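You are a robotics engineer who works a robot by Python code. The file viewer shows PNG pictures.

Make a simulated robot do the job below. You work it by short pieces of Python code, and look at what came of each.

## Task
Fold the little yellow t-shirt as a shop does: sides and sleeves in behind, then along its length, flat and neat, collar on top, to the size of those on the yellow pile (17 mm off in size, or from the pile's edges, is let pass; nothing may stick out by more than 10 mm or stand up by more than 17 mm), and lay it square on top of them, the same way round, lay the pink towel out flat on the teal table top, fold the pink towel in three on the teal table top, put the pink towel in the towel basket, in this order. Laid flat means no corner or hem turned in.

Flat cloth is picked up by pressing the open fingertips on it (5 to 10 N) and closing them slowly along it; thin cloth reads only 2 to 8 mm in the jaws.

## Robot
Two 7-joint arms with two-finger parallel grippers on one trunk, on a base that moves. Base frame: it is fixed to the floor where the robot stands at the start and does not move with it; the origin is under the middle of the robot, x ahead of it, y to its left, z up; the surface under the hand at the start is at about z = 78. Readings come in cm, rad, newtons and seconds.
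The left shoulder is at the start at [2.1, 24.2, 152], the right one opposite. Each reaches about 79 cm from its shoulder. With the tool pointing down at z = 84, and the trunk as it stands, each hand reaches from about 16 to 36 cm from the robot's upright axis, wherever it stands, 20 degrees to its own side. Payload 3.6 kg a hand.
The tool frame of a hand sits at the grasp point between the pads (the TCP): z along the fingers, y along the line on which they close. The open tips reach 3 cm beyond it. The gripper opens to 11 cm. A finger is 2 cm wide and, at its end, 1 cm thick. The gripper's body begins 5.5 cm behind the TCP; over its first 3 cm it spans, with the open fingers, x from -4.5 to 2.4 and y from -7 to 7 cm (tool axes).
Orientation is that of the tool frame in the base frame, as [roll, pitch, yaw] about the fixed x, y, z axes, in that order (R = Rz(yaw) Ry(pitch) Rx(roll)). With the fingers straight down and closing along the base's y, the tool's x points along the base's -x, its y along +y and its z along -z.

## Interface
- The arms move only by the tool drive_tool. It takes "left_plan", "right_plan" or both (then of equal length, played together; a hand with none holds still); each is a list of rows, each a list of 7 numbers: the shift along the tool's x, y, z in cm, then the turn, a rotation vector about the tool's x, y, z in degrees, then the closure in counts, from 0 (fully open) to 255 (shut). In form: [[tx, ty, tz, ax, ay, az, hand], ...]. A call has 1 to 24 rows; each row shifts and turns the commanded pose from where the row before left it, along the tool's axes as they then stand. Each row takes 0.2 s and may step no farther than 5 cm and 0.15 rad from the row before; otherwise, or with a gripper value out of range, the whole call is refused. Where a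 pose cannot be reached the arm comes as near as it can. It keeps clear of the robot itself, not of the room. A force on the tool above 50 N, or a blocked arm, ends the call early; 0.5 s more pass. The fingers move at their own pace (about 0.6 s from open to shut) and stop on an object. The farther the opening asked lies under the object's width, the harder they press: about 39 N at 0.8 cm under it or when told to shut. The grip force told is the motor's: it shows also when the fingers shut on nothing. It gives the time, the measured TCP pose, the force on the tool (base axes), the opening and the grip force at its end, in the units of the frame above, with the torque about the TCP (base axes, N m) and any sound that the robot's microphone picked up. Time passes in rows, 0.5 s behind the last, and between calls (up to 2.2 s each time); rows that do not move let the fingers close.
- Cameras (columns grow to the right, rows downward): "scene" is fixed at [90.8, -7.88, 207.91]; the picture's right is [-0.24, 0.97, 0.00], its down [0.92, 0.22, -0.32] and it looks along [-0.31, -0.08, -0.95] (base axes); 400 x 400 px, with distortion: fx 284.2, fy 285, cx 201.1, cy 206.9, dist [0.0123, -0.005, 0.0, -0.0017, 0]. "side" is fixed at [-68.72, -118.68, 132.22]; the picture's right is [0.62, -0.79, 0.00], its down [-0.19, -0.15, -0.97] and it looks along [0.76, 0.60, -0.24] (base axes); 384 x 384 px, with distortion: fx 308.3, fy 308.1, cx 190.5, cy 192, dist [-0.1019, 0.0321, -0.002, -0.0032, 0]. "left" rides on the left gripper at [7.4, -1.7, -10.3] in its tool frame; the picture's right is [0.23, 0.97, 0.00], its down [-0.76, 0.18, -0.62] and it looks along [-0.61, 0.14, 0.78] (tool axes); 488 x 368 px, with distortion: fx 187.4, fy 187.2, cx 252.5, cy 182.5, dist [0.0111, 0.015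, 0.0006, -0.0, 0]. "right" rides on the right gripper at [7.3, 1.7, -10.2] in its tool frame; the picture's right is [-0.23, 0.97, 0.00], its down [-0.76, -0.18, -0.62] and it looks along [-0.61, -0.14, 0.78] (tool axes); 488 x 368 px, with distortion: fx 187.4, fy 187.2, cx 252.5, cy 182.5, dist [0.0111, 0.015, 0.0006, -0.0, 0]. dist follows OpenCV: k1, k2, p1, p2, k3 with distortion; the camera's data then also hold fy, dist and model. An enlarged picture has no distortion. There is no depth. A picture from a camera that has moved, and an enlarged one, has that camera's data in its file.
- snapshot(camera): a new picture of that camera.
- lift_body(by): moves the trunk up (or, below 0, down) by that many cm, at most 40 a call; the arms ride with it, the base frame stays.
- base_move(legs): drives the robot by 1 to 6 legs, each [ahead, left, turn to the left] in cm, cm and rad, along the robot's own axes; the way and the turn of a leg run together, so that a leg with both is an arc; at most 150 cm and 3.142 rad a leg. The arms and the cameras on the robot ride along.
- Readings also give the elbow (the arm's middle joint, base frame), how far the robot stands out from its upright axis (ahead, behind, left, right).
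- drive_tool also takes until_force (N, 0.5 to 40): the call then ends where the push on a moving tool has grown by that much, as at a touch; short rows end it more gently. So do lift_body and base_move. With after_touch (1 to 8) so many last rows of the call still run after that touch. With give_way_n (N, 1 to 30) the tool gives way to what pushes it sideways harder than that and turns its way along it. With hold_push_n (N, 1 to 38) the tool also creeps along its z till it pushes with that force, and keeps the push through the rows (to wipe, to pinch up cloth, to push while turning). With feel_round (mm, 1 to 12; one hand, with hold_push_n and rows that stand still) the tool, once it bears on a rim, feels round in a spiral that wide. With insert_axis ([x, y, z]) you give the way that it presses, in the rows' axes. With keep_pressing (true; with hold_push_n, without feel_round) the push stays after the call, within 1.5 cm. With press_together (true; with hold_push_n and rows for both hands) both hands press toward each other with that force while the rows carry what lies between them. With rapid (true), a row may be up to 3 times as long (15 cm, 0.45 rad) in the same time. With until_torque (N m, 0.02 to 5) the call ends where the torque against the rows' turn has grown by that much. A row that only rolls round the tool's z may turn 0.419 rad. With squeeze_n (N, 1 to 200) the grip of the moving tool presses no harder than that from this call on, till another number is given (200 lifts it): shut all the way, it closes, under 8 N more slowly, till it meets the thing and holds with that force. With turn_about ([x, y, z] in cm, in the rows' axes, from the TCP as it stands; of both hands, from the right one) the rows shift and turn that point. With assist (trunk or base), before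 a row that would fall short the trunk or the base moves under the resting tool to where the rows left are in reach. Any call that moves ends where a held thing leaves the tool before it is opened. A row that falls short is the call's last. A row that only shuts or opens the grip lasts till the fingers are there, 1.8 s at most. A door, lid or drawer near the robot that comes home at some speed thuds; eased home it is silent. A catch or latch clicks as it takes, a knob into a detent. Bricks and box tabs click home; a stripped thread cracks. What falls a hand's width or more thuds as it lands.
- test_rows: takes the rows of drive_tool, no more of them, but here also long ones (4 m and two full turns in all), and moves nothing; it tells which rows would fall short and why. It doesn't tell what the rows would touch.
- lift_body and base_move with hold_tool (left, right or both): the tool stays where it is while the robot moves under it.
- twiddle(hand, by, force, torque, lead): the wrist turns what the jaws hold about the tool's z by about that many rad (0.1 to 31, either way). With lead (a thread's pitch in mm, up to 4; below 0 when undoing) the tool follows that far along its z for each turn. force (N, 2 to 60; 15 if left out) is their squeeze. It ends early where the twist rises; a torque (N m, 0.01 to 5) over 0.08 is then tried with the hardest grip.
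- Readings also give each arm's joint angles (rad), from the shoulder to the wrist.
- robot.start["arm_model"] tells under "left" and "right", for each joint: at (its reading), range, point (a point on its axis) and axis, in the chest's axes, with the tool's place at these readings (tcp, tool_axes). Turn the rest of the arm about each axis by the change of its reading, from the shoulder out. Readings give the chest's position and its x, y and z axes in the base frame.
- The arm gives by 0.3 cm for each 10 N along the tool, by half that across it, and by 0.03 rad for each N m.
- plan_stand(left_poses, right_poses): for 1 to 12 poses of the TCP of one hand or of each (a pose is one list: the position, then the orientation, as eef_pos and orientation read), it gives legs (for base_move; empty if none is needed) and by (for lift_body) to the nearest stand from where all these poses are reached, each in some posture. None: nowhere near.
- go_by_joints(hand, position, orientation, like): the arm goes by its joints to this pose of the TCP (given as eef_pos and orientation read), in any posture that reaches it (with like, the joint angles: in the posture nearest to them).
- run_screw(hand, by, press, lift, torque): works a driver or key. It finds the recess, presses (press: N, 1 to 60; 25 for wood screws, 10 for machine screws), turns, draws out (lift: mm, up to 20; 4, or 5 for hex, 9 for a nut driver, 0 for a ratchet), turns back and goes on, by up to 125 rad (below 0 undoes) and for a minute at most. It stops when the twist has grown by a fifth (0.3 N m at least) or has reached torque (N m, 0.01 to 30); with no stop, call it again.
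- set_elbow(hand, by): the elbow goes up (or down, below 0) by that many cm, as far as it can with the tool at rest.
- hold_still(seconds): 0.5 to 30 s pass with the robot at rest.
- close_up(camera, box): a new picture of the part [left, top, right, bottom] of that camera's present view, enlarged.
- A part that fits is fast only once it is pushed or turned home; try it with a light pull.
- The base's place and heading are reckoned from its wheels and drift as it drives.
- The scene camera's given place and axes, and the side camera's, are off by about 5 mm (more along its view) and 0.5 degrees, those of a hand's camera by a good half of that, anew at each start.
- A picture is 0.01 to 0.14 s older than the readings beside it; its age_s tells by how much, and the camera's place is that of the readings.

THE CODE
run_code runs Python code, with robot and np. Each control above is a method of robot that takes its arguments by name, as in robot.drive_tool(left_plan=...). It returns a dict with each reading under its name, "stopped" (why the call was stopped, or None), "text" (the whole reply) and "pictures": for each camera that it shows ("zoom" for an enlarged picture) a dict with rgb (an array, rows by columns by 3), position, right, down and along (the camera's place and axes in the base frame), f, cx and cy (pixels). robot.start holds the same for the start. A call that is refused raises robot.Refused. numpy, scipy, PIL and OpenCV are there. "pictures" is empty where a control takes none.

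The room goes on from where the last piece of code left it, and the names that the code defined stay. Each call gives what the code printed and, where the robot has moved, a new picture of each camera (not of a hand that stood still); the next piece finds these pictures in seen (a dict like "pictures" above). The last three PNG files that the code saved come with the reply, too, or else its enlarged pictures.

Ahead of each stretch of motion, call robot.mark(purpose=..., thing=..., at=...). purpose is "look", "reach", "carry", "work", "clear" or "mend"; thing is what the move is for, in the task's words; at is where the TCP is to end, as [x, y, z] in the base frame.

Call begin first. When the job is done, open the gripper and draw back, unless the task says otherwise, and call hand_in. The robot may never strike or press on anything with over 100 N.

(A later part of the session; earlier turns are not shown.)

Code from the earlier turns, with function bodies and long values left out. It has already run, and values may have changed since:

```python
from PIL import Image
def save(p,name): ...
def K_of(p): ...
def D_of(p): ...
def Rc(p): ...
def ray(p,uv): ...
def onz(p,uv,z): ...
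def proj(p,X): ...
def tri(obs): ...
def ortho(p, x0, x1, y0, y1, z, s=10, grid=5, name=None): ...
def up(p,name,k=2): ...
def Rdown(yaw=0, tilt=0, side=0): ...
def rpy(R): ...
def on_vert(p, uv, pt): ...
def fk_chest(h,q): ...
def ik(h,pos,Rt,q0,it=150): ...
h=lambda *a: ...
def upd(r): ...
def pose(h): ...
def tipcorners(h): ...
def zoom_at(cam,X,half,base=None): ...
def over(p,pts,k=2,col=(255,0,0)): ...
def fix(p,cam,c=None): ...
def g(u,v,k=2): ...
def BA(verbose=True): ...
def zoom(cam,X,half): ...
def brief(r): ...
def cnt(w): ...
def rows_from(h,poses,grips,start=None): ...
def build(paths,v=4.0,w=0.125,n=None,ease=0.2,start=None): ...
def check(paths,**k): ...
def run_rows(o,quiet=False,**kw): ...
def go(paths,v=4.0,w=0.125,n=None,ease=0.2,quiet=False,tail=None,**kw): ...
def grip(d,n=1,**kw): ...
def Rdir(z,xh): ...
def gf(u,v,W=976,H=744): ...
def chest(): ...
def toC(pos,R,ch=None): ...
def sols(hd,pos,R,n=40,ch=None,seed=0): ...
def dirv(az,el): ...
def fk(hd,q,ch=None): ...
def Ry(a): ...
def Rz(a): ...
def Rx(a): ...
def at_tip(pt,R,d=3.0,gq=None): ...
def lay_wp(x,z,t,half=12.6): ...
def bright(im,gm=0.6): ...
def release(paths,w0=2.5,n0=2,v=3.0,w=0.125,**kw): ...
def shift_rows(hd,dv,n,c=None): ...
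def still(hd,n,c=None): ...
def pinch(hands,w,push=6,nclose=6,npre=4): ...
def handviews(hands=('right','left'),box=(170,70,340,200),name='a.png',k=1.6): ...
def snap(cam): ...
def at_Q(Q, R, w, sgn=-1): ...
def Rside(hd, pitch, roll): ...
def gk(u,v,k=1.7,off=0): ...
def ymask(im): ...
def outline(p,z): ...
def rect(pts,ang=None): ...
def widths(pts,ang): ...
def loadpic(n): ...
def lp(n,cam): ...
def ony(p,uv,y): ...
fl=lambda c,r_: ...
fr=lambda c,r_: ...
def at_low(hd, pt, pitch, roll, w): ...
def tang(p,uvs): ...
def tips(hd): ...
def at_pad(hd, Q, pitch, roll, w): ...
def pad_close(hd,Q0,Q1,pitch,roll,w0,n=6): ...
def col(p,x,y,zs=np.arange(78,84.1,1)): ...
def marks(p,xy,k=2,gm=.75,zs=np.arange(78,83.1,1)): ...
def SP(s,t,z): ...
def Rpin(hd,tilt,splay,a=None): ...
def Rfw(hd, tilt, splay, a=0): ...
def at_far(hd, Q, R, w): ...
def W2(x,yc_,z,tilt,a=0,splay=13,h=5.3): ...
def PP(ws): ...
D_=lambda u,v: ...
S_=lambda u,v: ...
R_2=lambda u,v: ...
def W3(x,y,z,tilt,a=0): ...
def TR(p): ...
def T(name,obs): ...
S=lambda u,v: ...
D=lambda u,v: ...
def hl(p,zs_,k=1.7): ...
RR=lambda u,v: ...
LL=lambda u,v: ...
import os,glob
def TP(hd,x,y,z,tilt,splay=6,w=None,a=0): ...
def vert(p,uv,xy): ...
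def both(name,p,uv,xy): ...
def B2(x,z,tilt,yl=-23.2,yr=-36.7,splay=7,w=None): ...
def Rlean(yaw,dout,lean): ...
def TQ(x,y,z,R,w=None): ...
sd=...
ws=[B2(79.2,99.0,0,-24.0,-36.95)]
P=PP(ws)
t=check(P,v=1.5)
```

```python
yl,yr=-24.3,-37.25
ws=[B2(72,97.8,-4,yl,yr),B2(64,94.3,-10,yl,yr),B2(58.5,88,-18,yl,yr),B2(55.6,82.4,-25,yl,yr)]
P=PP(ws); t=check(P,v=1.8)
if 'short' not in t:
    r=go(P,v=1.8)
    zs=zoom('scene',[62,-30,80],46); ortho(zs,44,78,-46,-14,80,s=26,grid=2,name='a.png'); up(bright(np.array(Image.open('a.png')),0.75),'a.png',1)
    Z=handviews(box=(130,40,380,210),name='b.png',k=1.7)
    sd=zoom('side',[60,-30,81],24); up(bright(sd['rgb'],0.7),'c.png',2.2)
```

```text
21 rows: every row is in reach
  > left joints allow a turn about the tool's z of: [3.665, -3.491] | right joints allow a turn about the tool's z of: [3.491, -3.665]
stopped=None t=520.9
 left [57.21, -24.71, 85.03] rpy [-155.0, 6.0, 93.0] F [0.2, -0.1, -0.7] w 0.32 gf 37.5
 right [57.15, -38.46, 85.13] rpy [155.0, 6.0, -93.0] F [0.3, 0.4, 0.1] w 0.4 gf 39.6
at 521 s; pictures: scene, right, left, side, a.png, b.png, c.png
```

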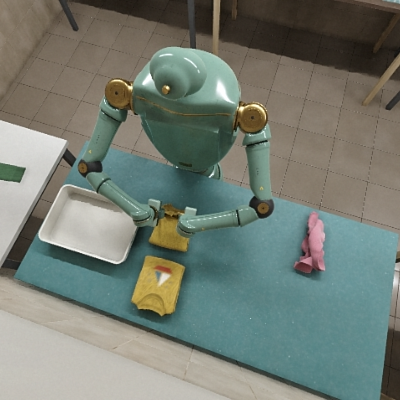

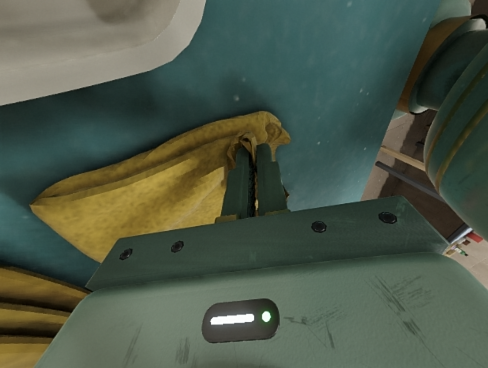

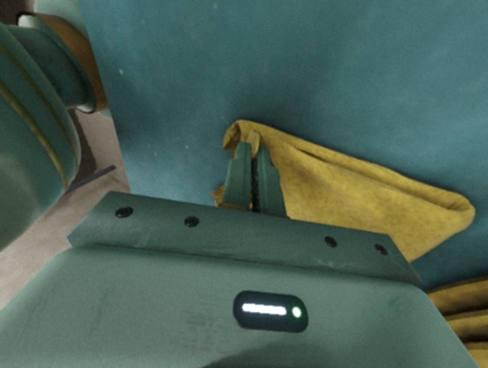

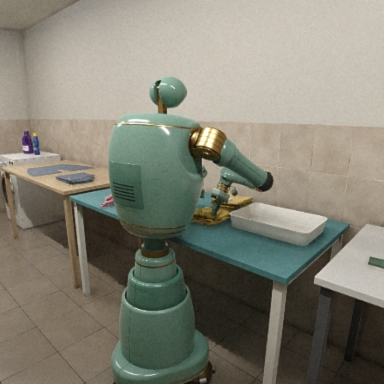

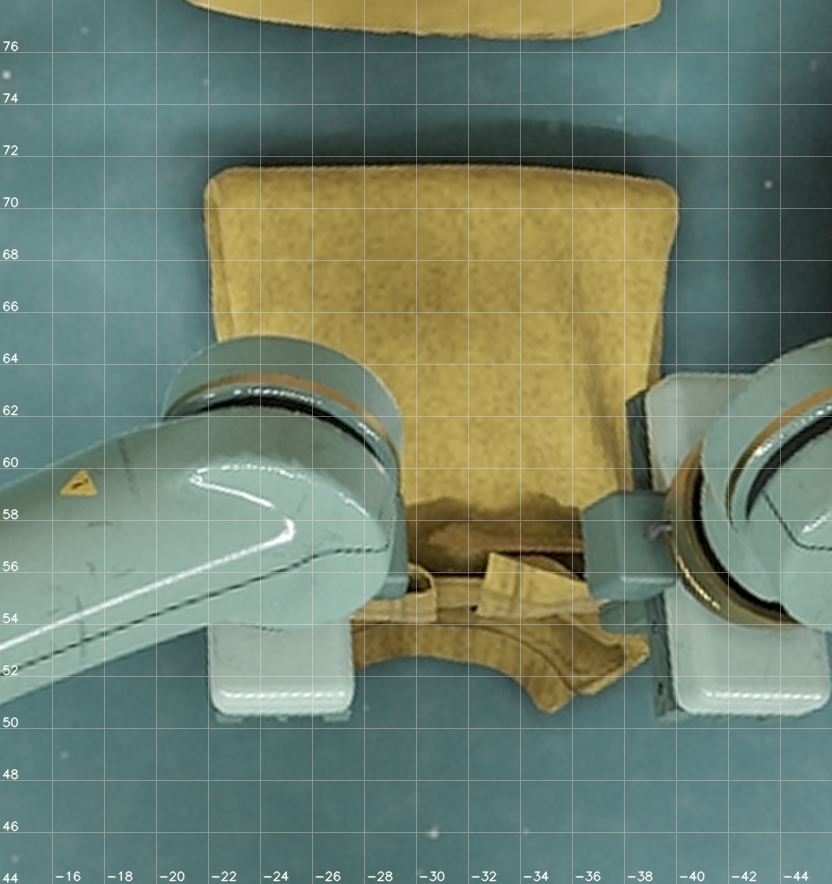

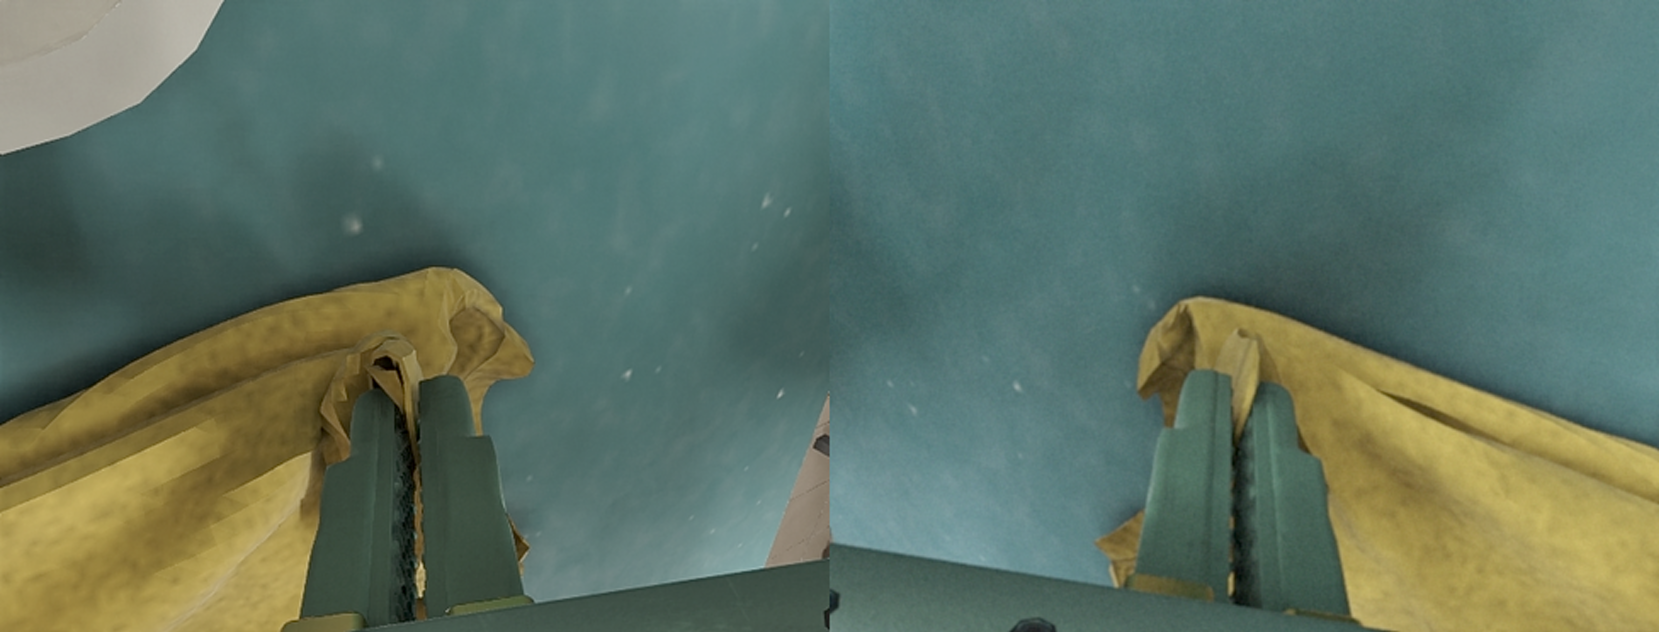

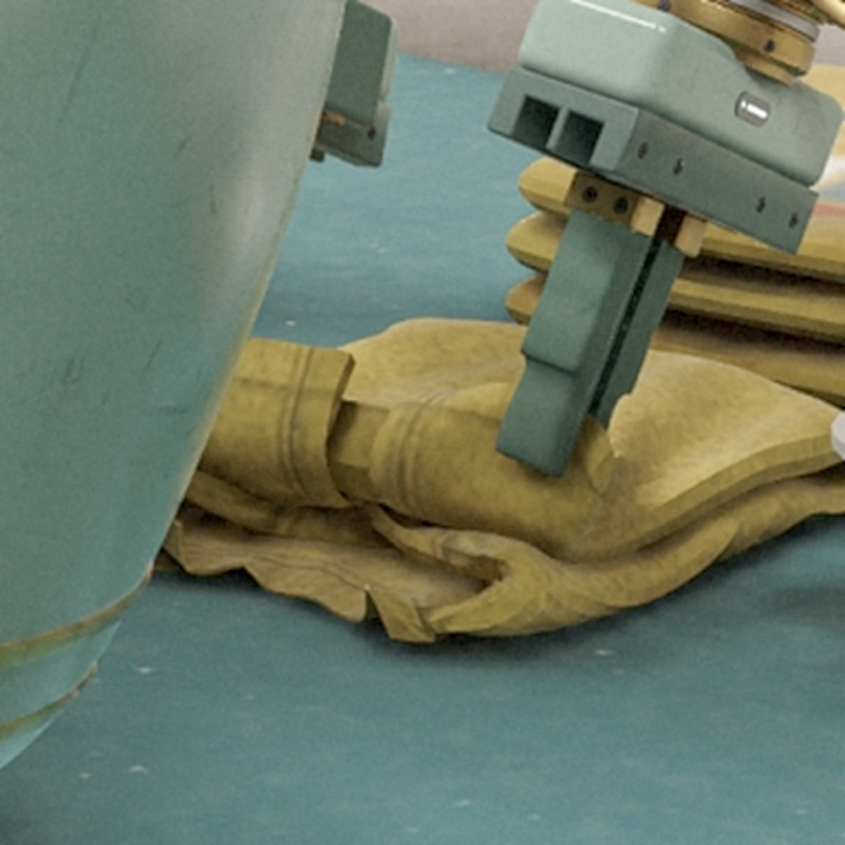

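```python
ws=[B2(59.5,88,-18,yl,yr),B2(65.5,92,-12,yl,yr),B2(66.5,91,-12,yl,yr),B2(62,87.3,-18,yl,yr),B2(58.2,82.8,-25,yl,yr)]
P=PP(ws); t=check(P,v=1.6)
if 'short' not in t:
    r=go(P,v=1.6)
    zs=zoom('scene',[62,-30,80],46); ortho(zs,44,78,-46,-14,80,s=26,grid=2,name='a.png'); up(bright(np.array(Image.open('a.png')),0.75),'a.png',1)
    Z=handviews(box=(130,40,380,210),name='b.png',k=1.7)
    sd=zoom('side',[60,-30,81],24); up(bright(sd['rgb'],0.7),'c.png',2.2)
```

```text
21 rows: every row is in reach
  > left joints allow a turn about the tool's z of: [3.665, -3.491] | right joints allow a turn about the tool's z of: [3.491, -3.665]
stopped=None t=525.4
 left [59.71, -24.77, 85.47] rpy [-155.0, 6.0, 93.0] F [0.4, 0.3, -0.2] w 0.32 gf 37.7
 right [59.71, -38.43, 85.51] rpy [155.0, 6.0, -93.0] F [0.2, 0.2, 0.0] w 0.4 gf 39.1
at 526 s; pictures: scene, right, left, side, a.png, b.png, c.png
```

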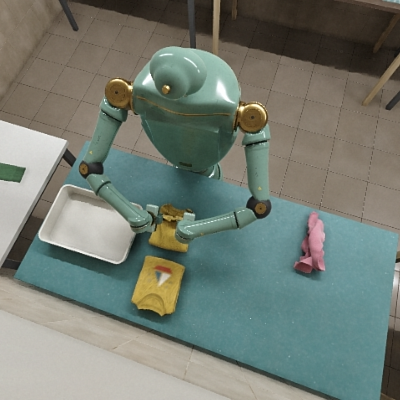

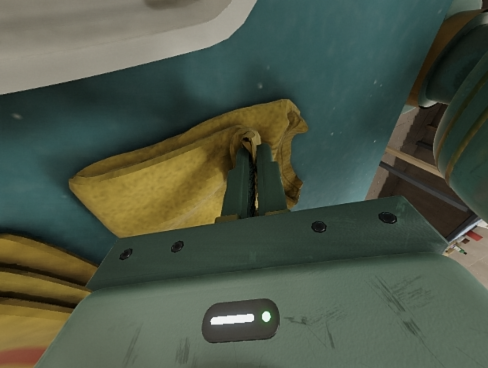

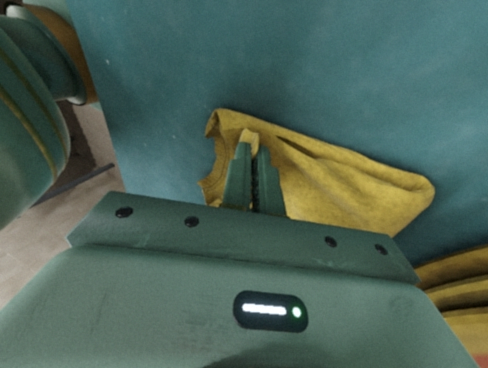

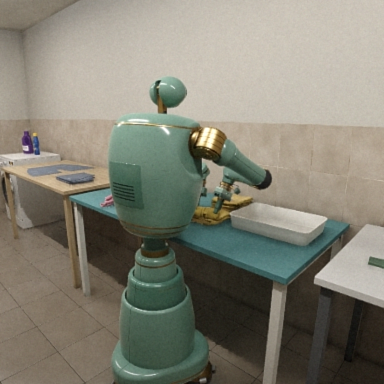

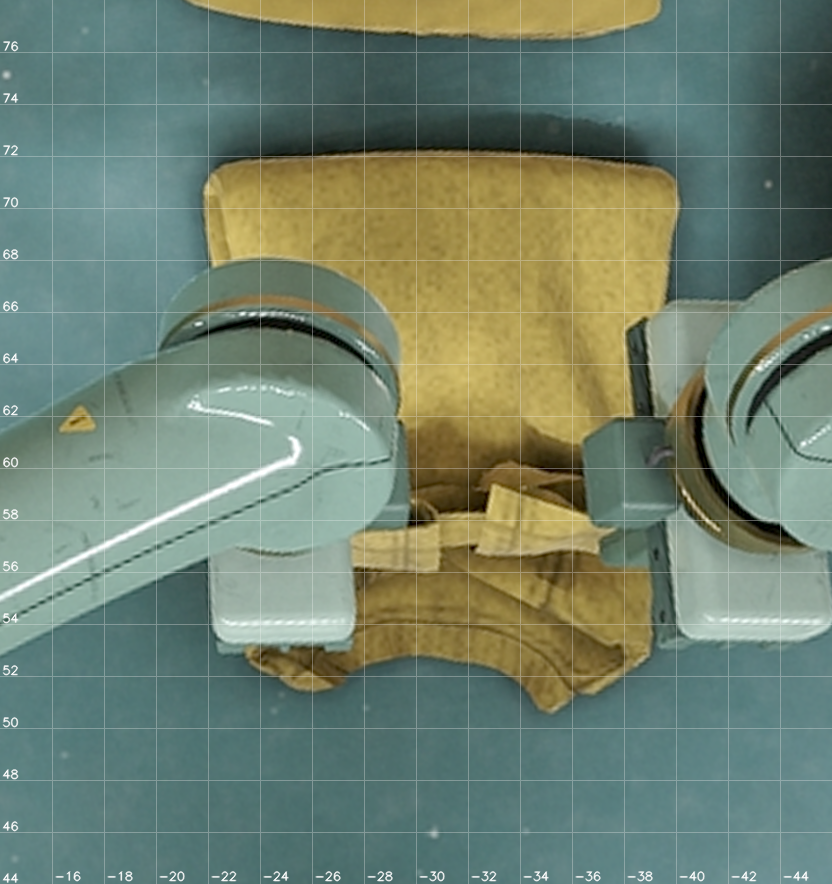

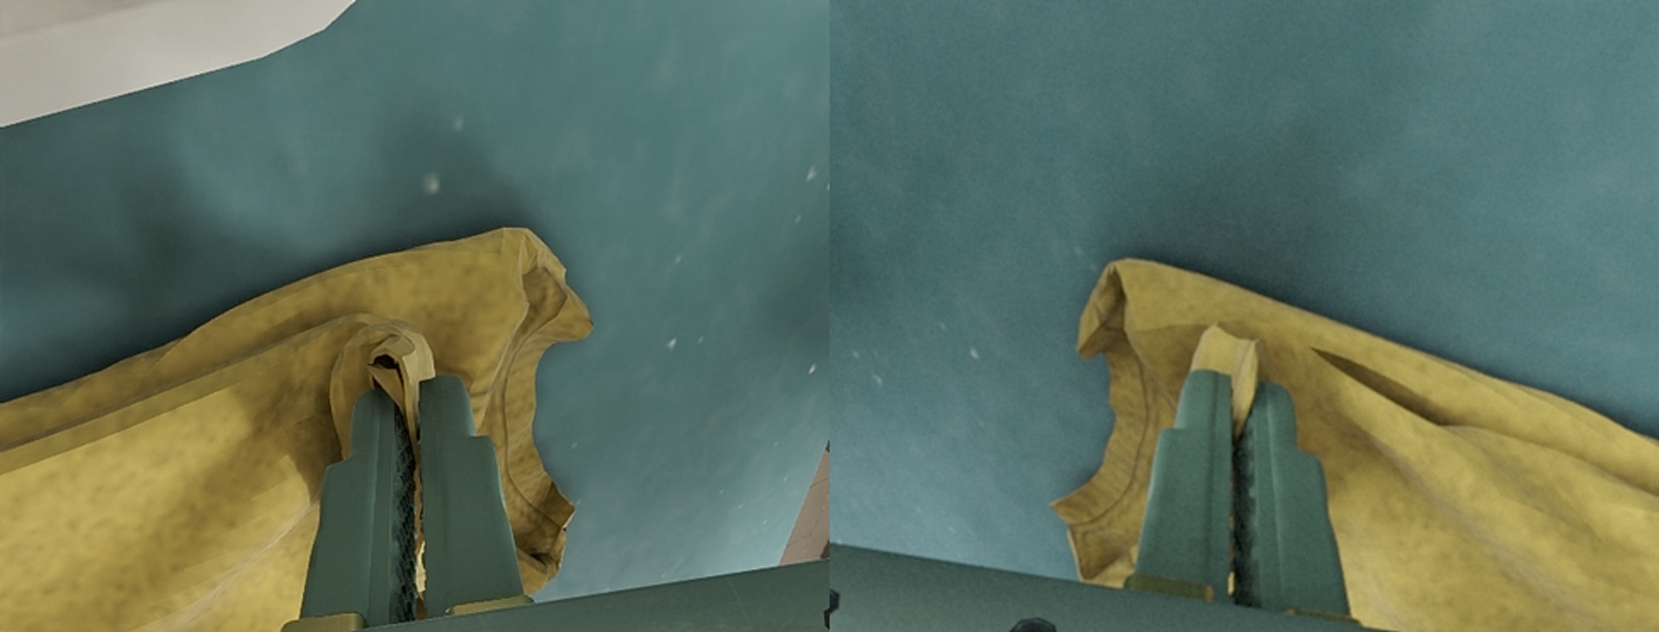

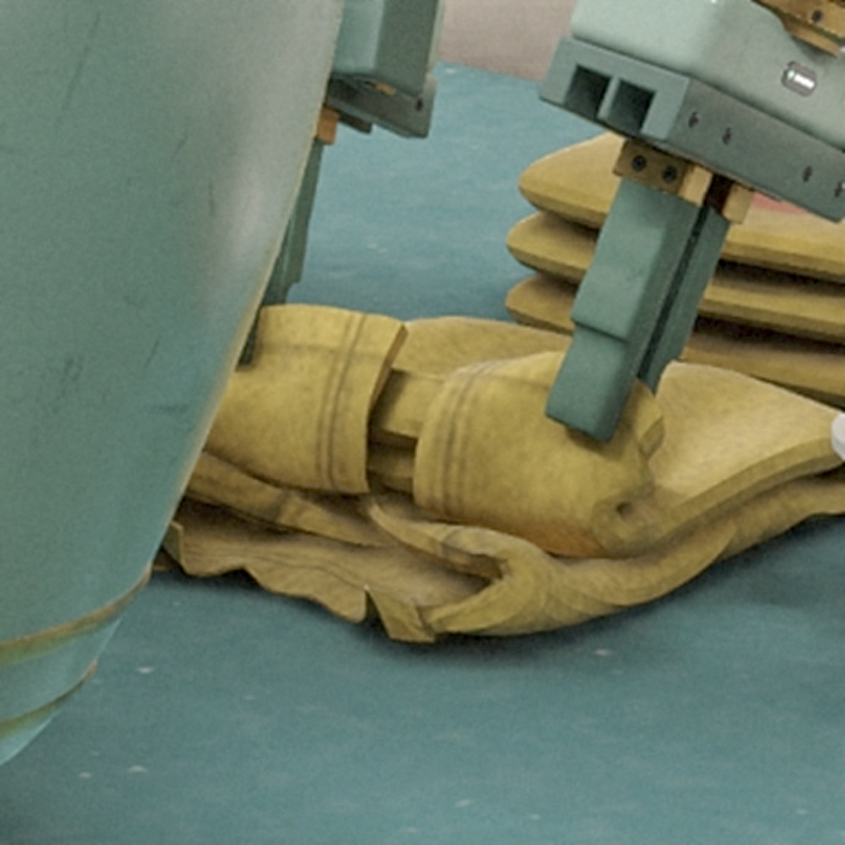

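```python
ws=[B2(63.5,90,-16,yl,yr),B2(71,96,-6,yl,yr),B2(76,96.3,0,yl,yr),B2(75.5,94.5,0,yl,yr),B2(71.5,93.0,-6,yl,yr),B2(66,90.8,-13,yl,yr),B2(61.8,87.2,-20,yl,yr),B2(59.3,83.6,-26,yl,yr)]
P=PP(ws); t=check(P,v=1.8)
if 'short' not in t:
    r=go(P,v=1.8)
    zs=zoom('scene',[62,-30,80],46); ortho(zs,44,78,-46,-14,80,s=26,grid=2,name='a.png'); up(bright(np.array(Image.open('a.png')),0.75),'a.png',1)
    Z=handviews(box=(60,40,440,240),name='b.png',k=1.7)
    sd=zoom('side',[60,-30,81],24); up(bright(sd['rgb'],0.7),'c.png',2.2)
```

```text
31 rows: every row is in reach
  > left joints allow a turn about the tool's z of: [3.142, -3.665] | right joints allow a turn about the tool's z of: [3.142, -3.142]
  > left joints allow a turn about the tool's z of: [3.665, -3.491] | right joints allow a turn about the tool's z of: [3.491, -3.665]
stopped=None t=532.5
 left [60.92, -24.85, 86.23] rpy [-154.0, 6.0, 93.0] F [0.5, -0.4, -0.3] w 0.32 gf 37.4
 right [60.95, -38.53, 86.25] rpy [154.0, 6.0, -93.0] F [0.2, 0.2, 0.1] w 0.38 gf 38.7
at 533 s; pictures: scene, right, left, side, a.png, b.png, c.png
```

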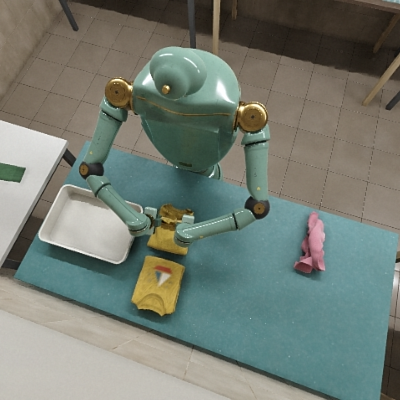

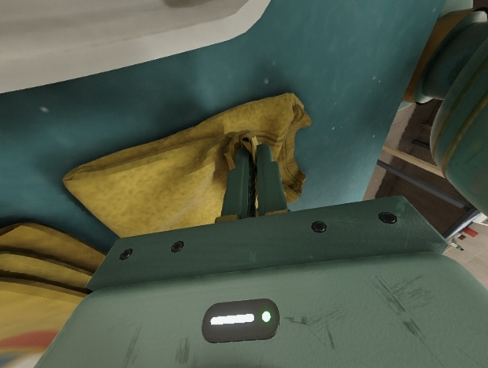

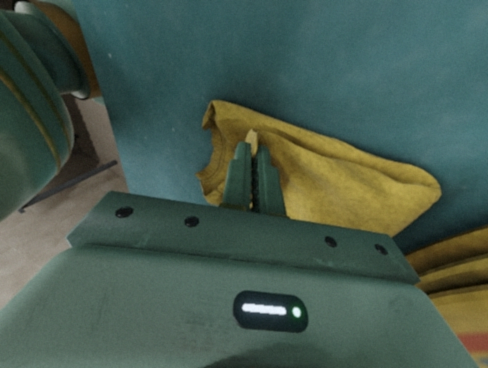

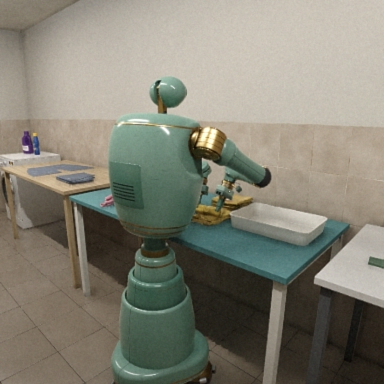

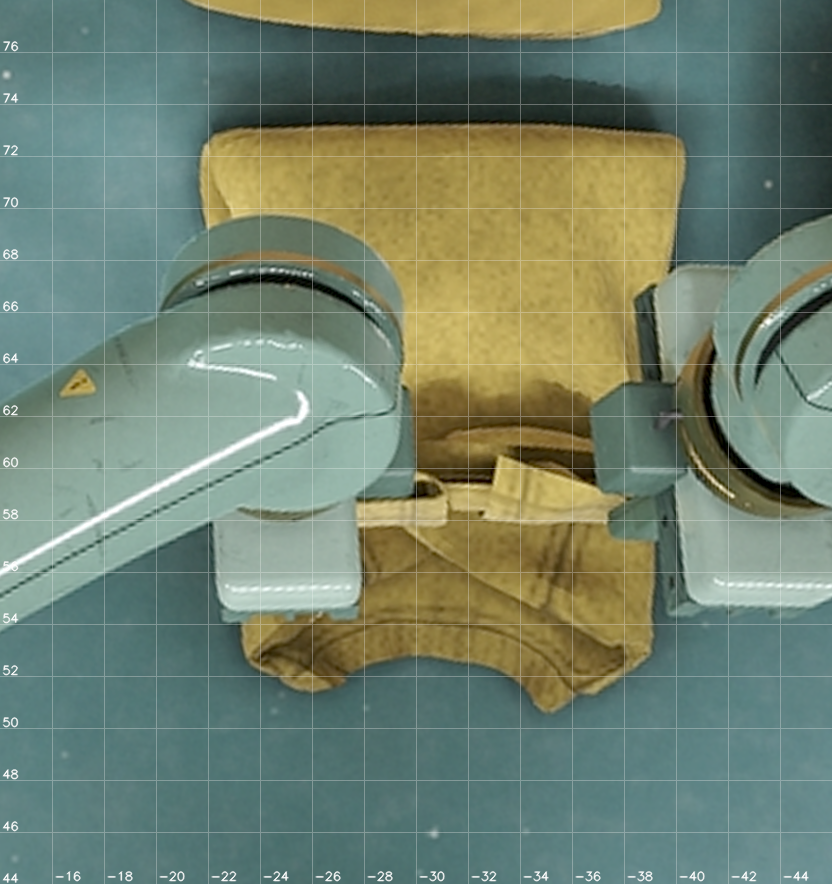

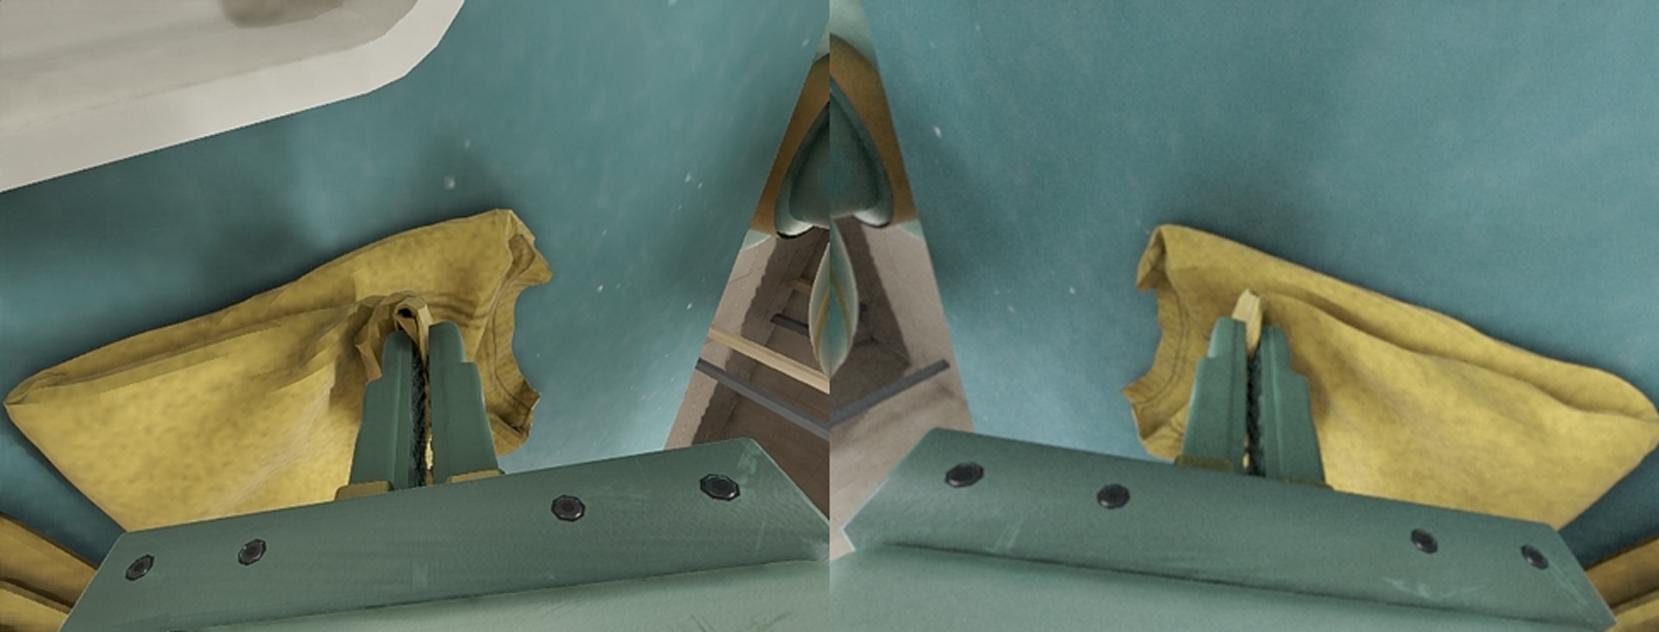

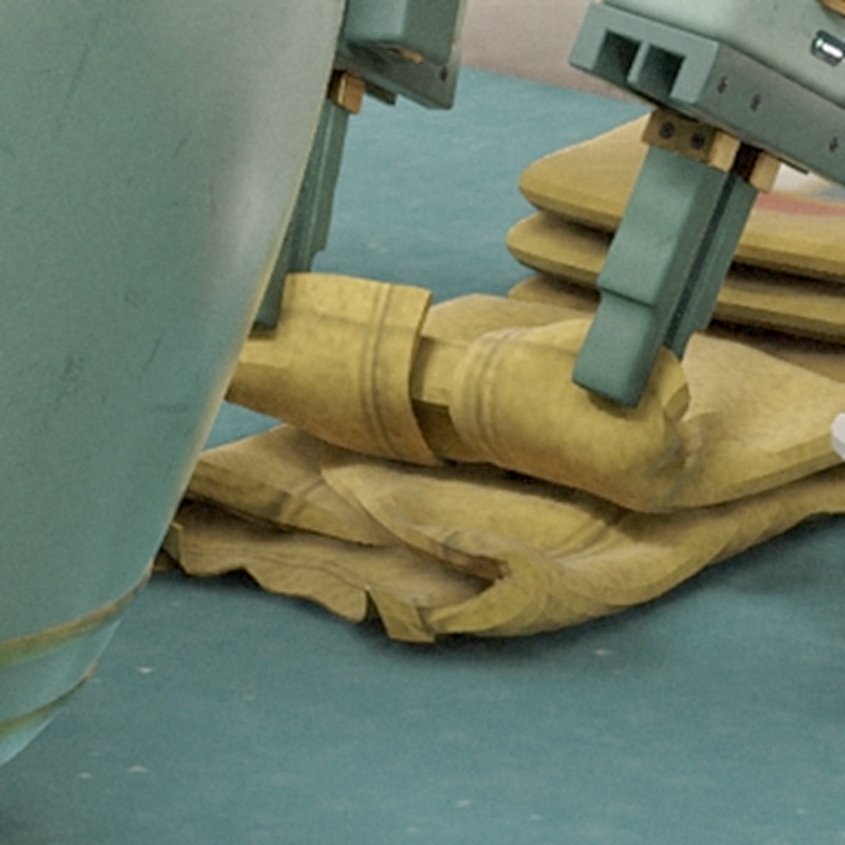

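```python
ws=[B2(57.6,82.7,-31,yl,yr),B2(56.3,81.9,-35,yl,yr)]
P=PP(ws); t=check(P,v=1.0)
if 'short' not in t:
    r=go(P,v=1.0,quiet=True)
    P={'left':[TP('left',55.2,yl+0.2,84.8,-30,7,2.6),TP('left',53.5,-19.5,87.5,-10,7,4.6),TP('left',52.8,-17,86,4,7,4.8)],
       'right':[TP('right',55.2,yr-0.2,84.8,-30,7,2.6),TP('right',53.5,-40,88,-10,7,4.6),TP('right',52.8,-41.5,87,4,7,4.8)]}
    t=check(P,v=2.2)
    if 'short' not in t:
        r=release(P,w0=2.2,n0=1,v=2.2)
        zs=zoom('scene',[62,-30,80],46); ortho(zs,44,78,-46,-14,80.5,s=26,grid=2,name='a.png'); up(bright(np.array(Image.open('a.png')),0.75),'a.png',1)
        Z=handviews(box=(100,70,410,230),name='b.png',k=1.7)
        sd=zoom('side',[60,-30,81],24); up(bright(sd['rgb'],0.7),'c.png',2.2)
```

```text
5 rows: every row is in reach
  > left joints allow a turn about the tool's z of: [3.665, -3.491] | right joints allow a turn about the tool's z of: [3.491, -3.665]
8 rows: every row is in reach
  > left joints allow a turn about the tool's z of: [3.491, -2.443] | right joints allow a turn about the tool's z of: [2.443, -3.491]
stopped=None t=541.0
 left [52.9, -17.4, 88.91] rpy [176.0, 7.0, 89.0] F [0.5, -0.1, -0.6] w 4.83 gf 0.0
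 right [52.86, -42.65, 89.97] rpy [-176.0, 7.0, -90.0] F [-0.1, 0.0, -0.4] w 4.8 gf 0.2
at 541 s; pictures: scene, right, left, side, a.png, b.png, c.png
```

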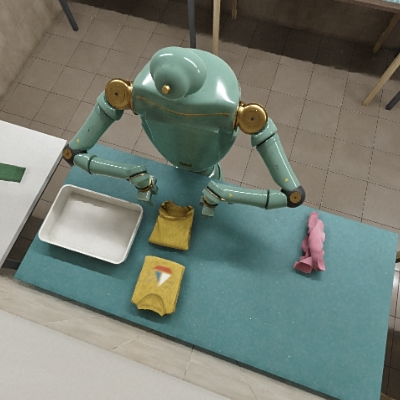

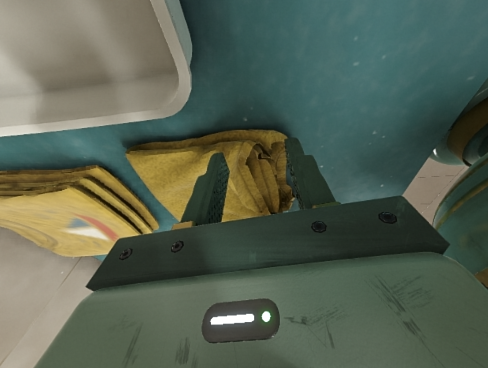

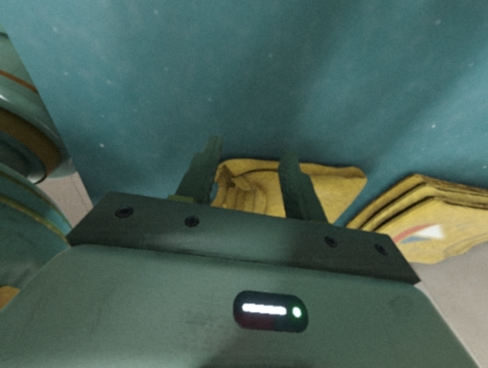

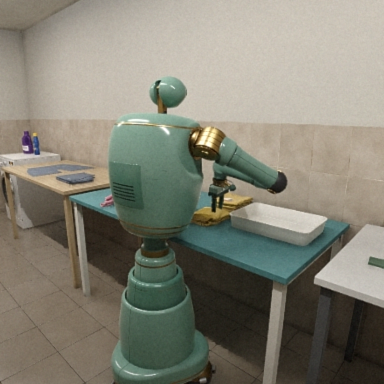

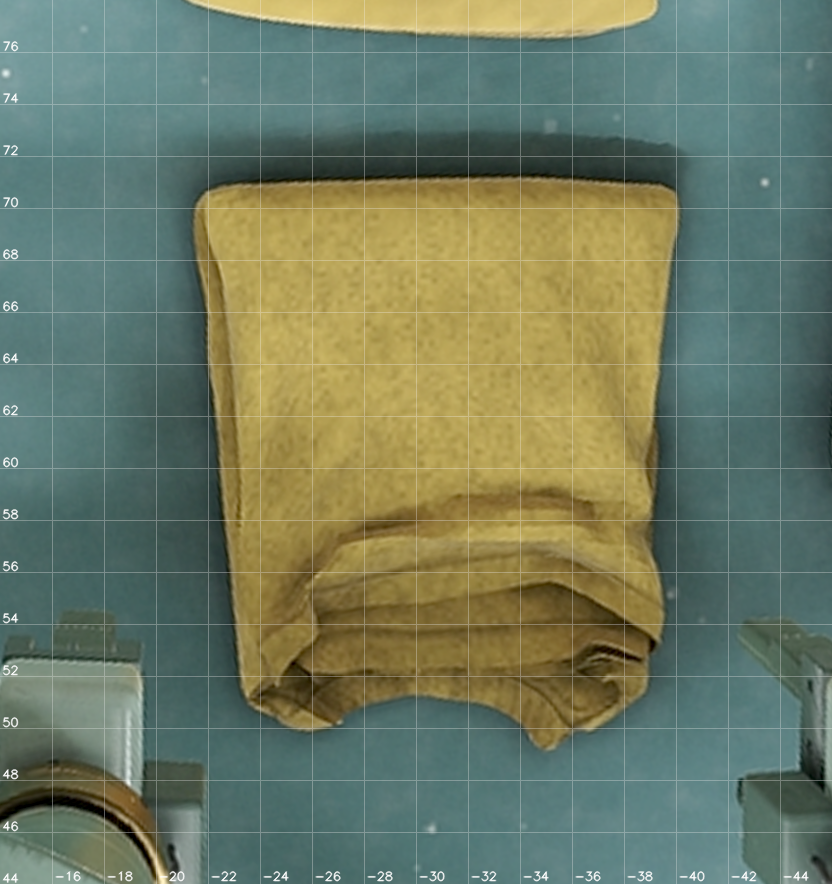

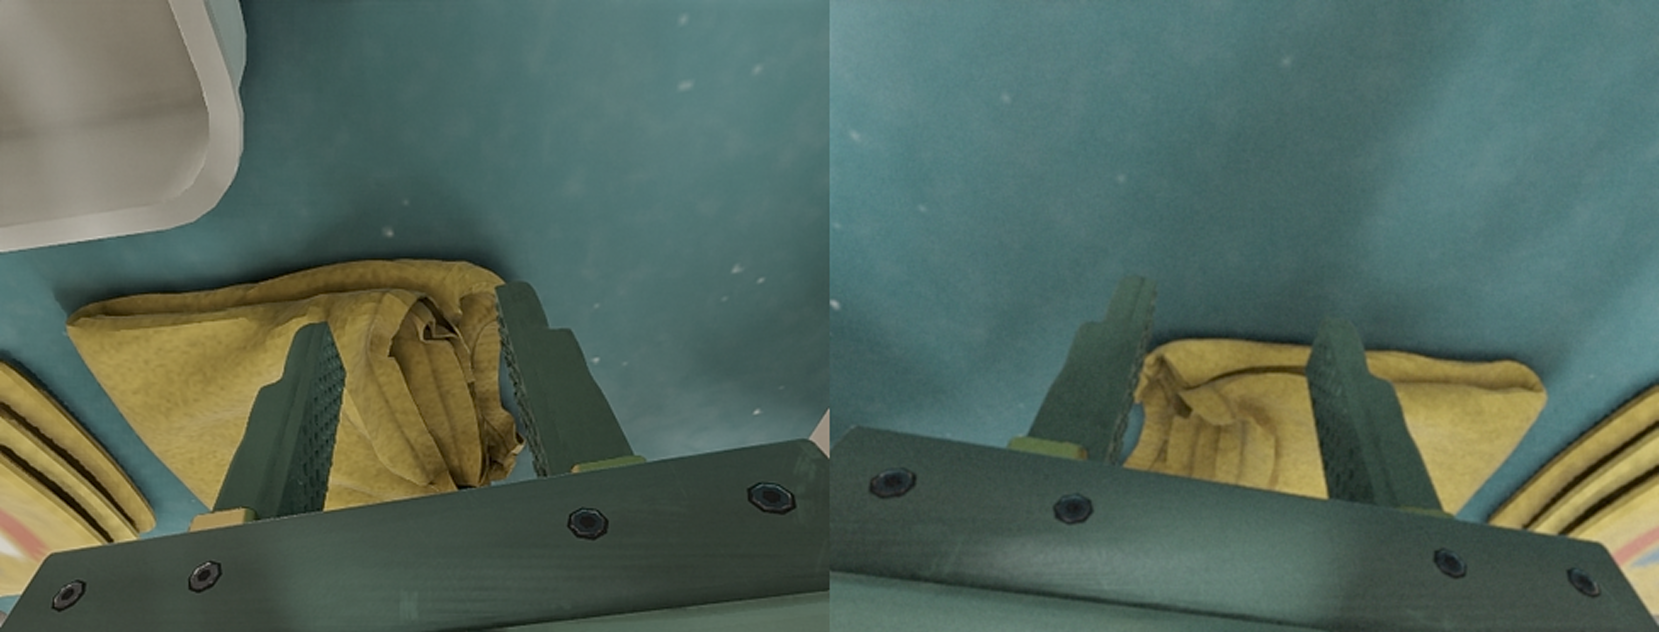

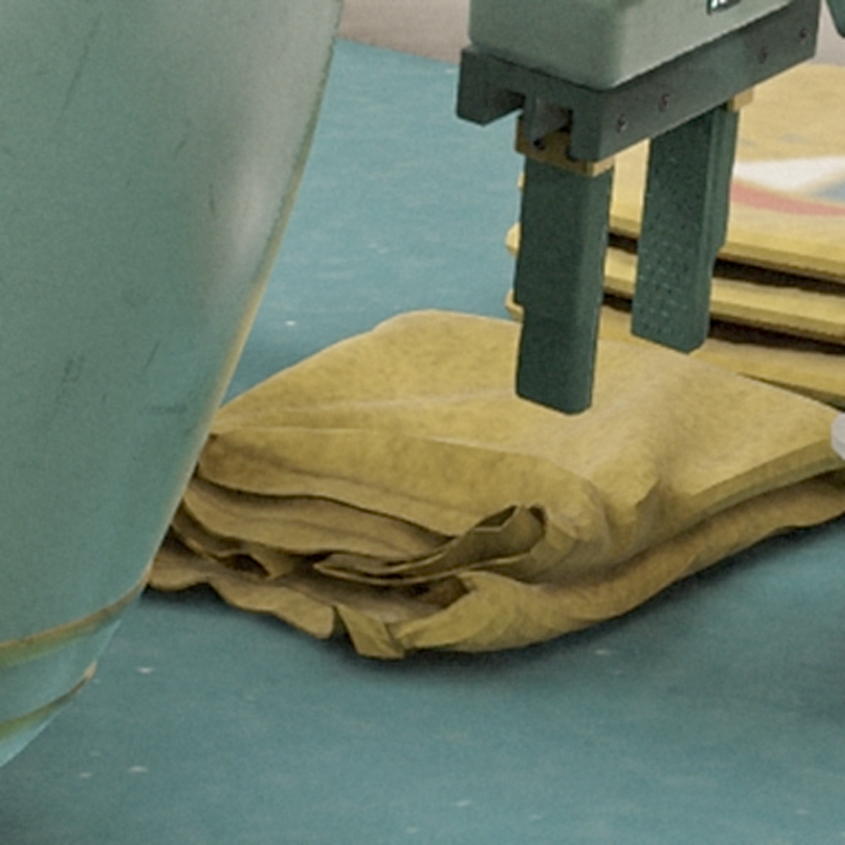

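```python
zs=zoom('scene',[54,-31,81],24); im=ortho(zs,46,64,-43,-19,81,s=44,grid=2,name='a.png'); up(bright(np.array(Image.open('a.png')),0.65),'a.png',1)
sd=zoom('side',[54,-32,81],14); up(bright(sd['rgb'],0.6),'b.png',2.4)
zr=TR(fix(robot.close_up(camera='right',box=[215,122,305,222])['pictures']['zoom'],'right')); zl=TR(fix(robot.close_up(camera='left',box=[205,145,305,222])['pictures']['zoom'],'left'))
up(bright(np.hstack([zr['rgb'],zl['rgb']]),0.6),'c.png',1.7)
```

```text
at 541 s; pictures: a.png, b.png, c.png
```

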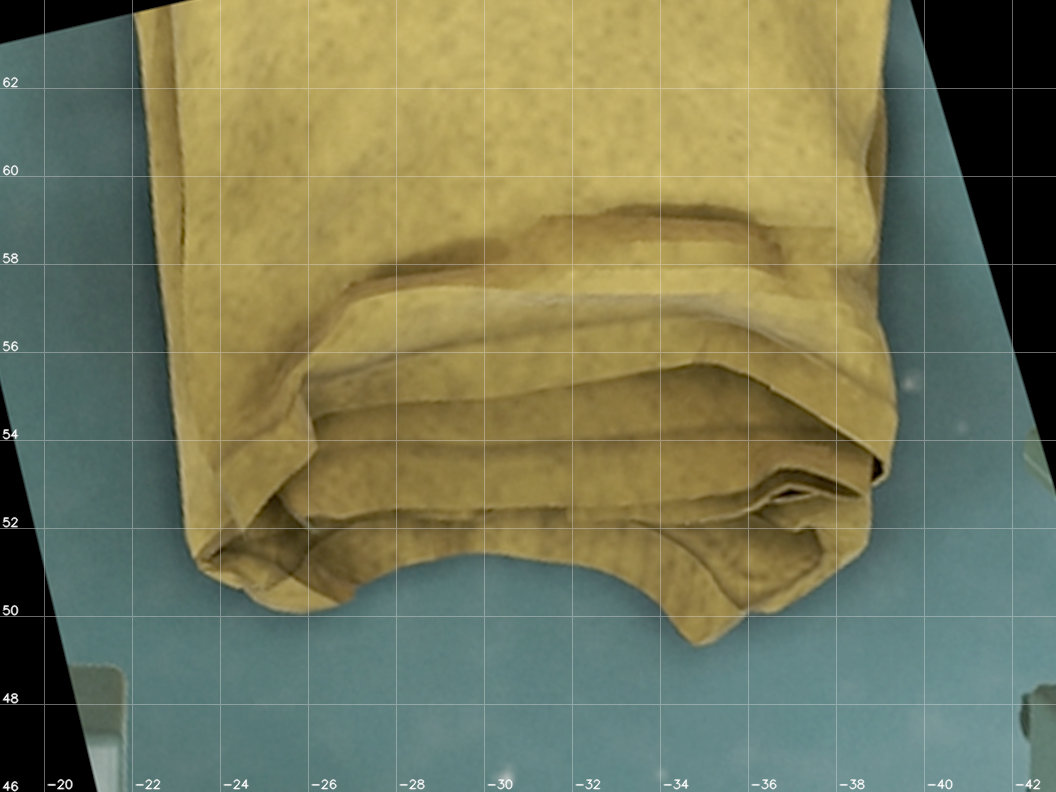

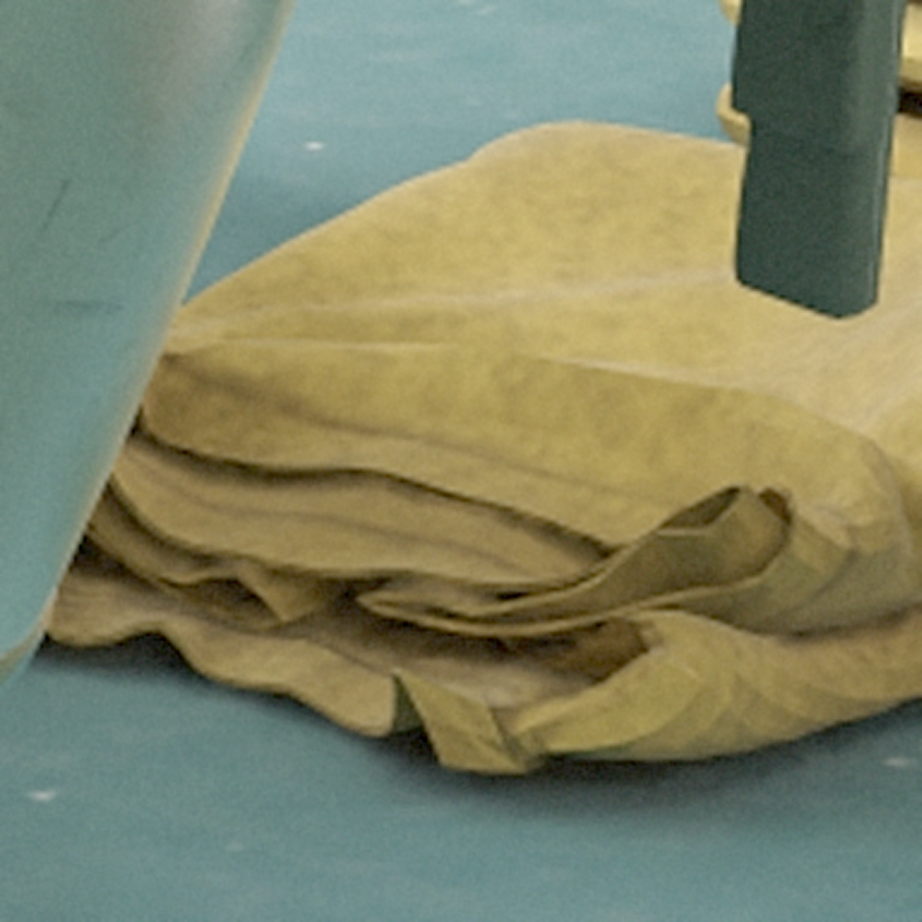

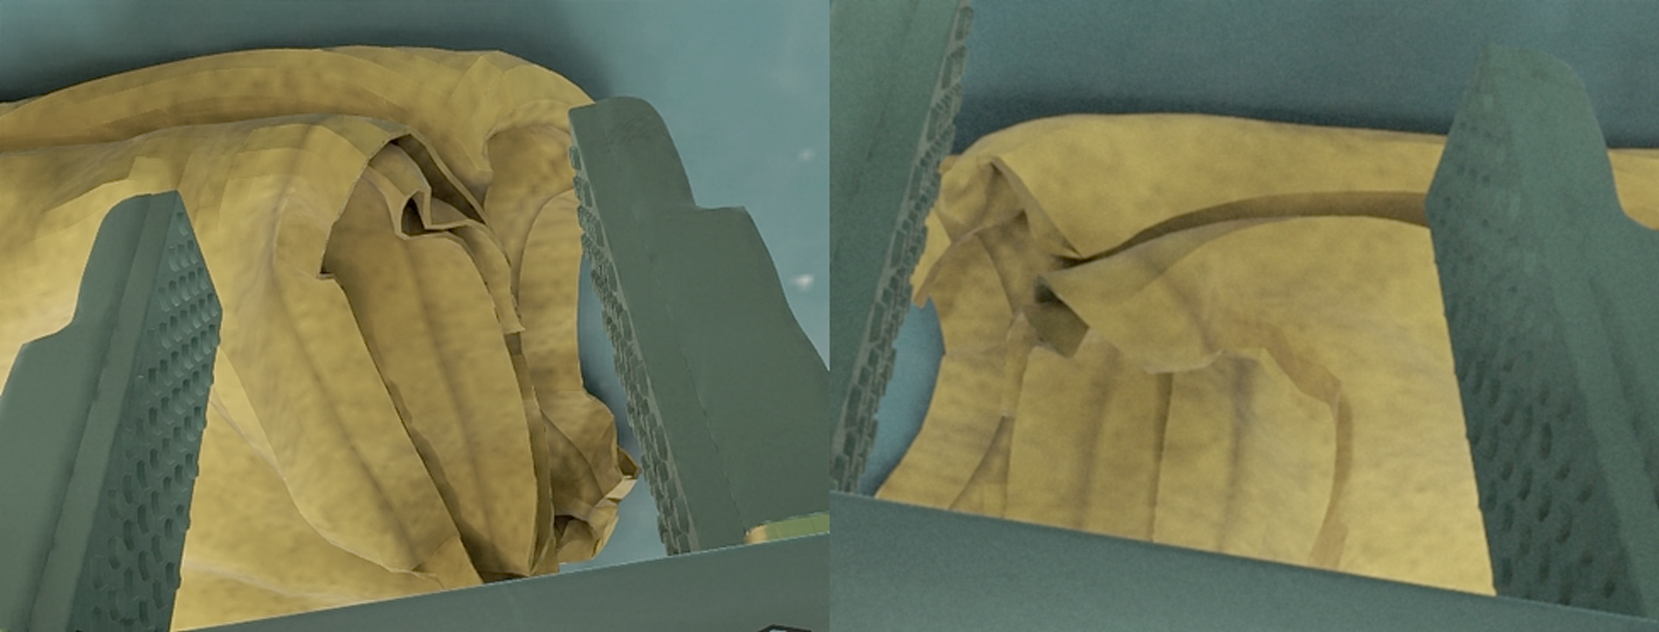

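```python
S=lambda x,y:(zs,proj(zs,np.array([[x,y,81.]]))[0]); RR=lambda u,v:(zr,gk(u,v)); LL=lambda u,v:(zl,gk(u,v,off=829.6)); D=lambda u,v:(sd,g(u,v,2.4))
T('left kink of top hem',[S(53.8,-26.2),LL(1153,372)])
T('left corner top hem',[S(51.95,-24.55),LL(1040,272)])
T('right corner top hem',[S(53.2,-39.15),RR(408,133)])
T('right collar tip',[S(49.35,-34.85),RR(612,440),D(440,768)])
# heights along the top hem edge: intersect side/right-camera edge curves with scene rays
def curve_h(cam,pix,xy):
    o=np.array(zs['position']); d=ray(zs,proj(zs,np.array([[xy[0],xy[1],81.]]))[0])[0]
    zz=np.arange(78,88,0.05); X=o+d*((zz-o[2])/d[2])[:,None]; uv=proj(cam,X)
    pix=np.array(pix,float); pp=np.vstack([np.linspace(pix[i],pix[i+1],40) for i in range(len(pix)-1)])
    dd=np.linalg.norm(uv[:,None]-pp[None],axis=2).min(1); i=dd.argmin(); return X[i].round(2),dd[i].round(1)
hemS=[g(u,v,2.4) for u,v in ((145,425),(200,458),(300,470),(390,475),(470,498),(540,522),(605,550),(680,515),(740,488),(788,500))]
for xy in ((54.8,-27.5),(55.0,-30),(55.35,-32.5),(55.75,-34.8),(55.1,-36.6)): print('hem',curve_h(sd,hemS,xy))
ridS=[g(u,v,2.4) for u,v in ((165,352),(300,342),(450,345),(600,368),(740,392),(860,430))]
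for xy in ((57.3,-28),(57.4,-31),(57.4,-34),(57.3,-36.5)): print('ridge',curve_h(sd,ridS,xy))
```

```text
left kink of top hem [ 53.84 -26.18  81.1 ] [0.01 0.01]
left corner top hem [ 51.8  -24.61  80.67] [0.05 0.05]
right corner top hem [ 52.94 -38.78  81.7 ] [0.5 0.5]
right collar tip [ 49.42 -34.02  80.92] [0.83 3.43 3.13]
hem (array([ 54.5 , -27.66,  79.95]), np.float64(0.5))
hem (array([ 54.77, -30.14,  80.2 ]), np.float64(0.4))
hem (array([ 55.07, -32.69,  80.  ]), np.float64(0.2))
hem (array([ 55.51, -34.98,  80.15]), np.float64(0.1))
hem (array([ 55.14, -36.57,  81.15]), np.float64(0.5))
ridge (array([ 57.38, -27.95,  81.3 ]), np.float64(0.7))
ridge (array([ 57.56, -30.89,  81.6 ]), np.float64(0.7))
ridge (array([ 57.61, -33.84,  81.8 ]), np.float64(0.7))
ridge (array([ 57.51, -36.32,  81.8 ]), np.float64(0.5))
at 541 s; pictures: none, as the robot has not moved
```

```python
P={'right':[TP('right',55.5,-36.5,86,0,5,2.0),TP('right',56.7,-33,83,0,3,0.0),TP('right',56.6,-32.5,80.4,0,3,0.0),TP('right',55.4,-32.5,80.0,0,3,0.0),TP('right',53.9,-32.5,79.9,0,3,0.0),TP('right',53.6,-33,82.5,0,3,0.0),TP('right',52.8,-39.5,85,5,7,4.8)]}
t=check(P,v=1.5)
if 'short' not in t:
    robot.mark(purpose='work',thing='yellow t-shirt (smooth the hem)',at=P['right'][4][0].round(1).tolist())
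    r=go(P,v=1.5)
    zs=zoom('scene',[60,-31,81],38); im=ortho(zs,46,74,-44,-18,80.5,s=34,grid=2,name='a.png'); up(bright(np.array(Image.open('a.png')),0.65),'a.png',1)
    sd=zoom('side',[56,-32,81],18); up(bright(sd['rgb'],0.6),'b.png',2.4)
```

```text
22 rows: every row is in reach
  > right joints allow a turn about the tool's z of: [2.443, -3.491]
stopped=None t=545.7
 left [52.9, -17.43, 88.9] rpy [176.0, 7.0, 89.0] F [0.4, -0.2, -0.2] w 4.83 gf 0.1
 right [52.86, -40.76, 88.02] rpy [-175.0, 7.0, -89.0] F [0.0, 0.0, -0.5] w 4.62 gf 0.0
at 546 s; pictures: scene, right, side, a.png, b.png
```

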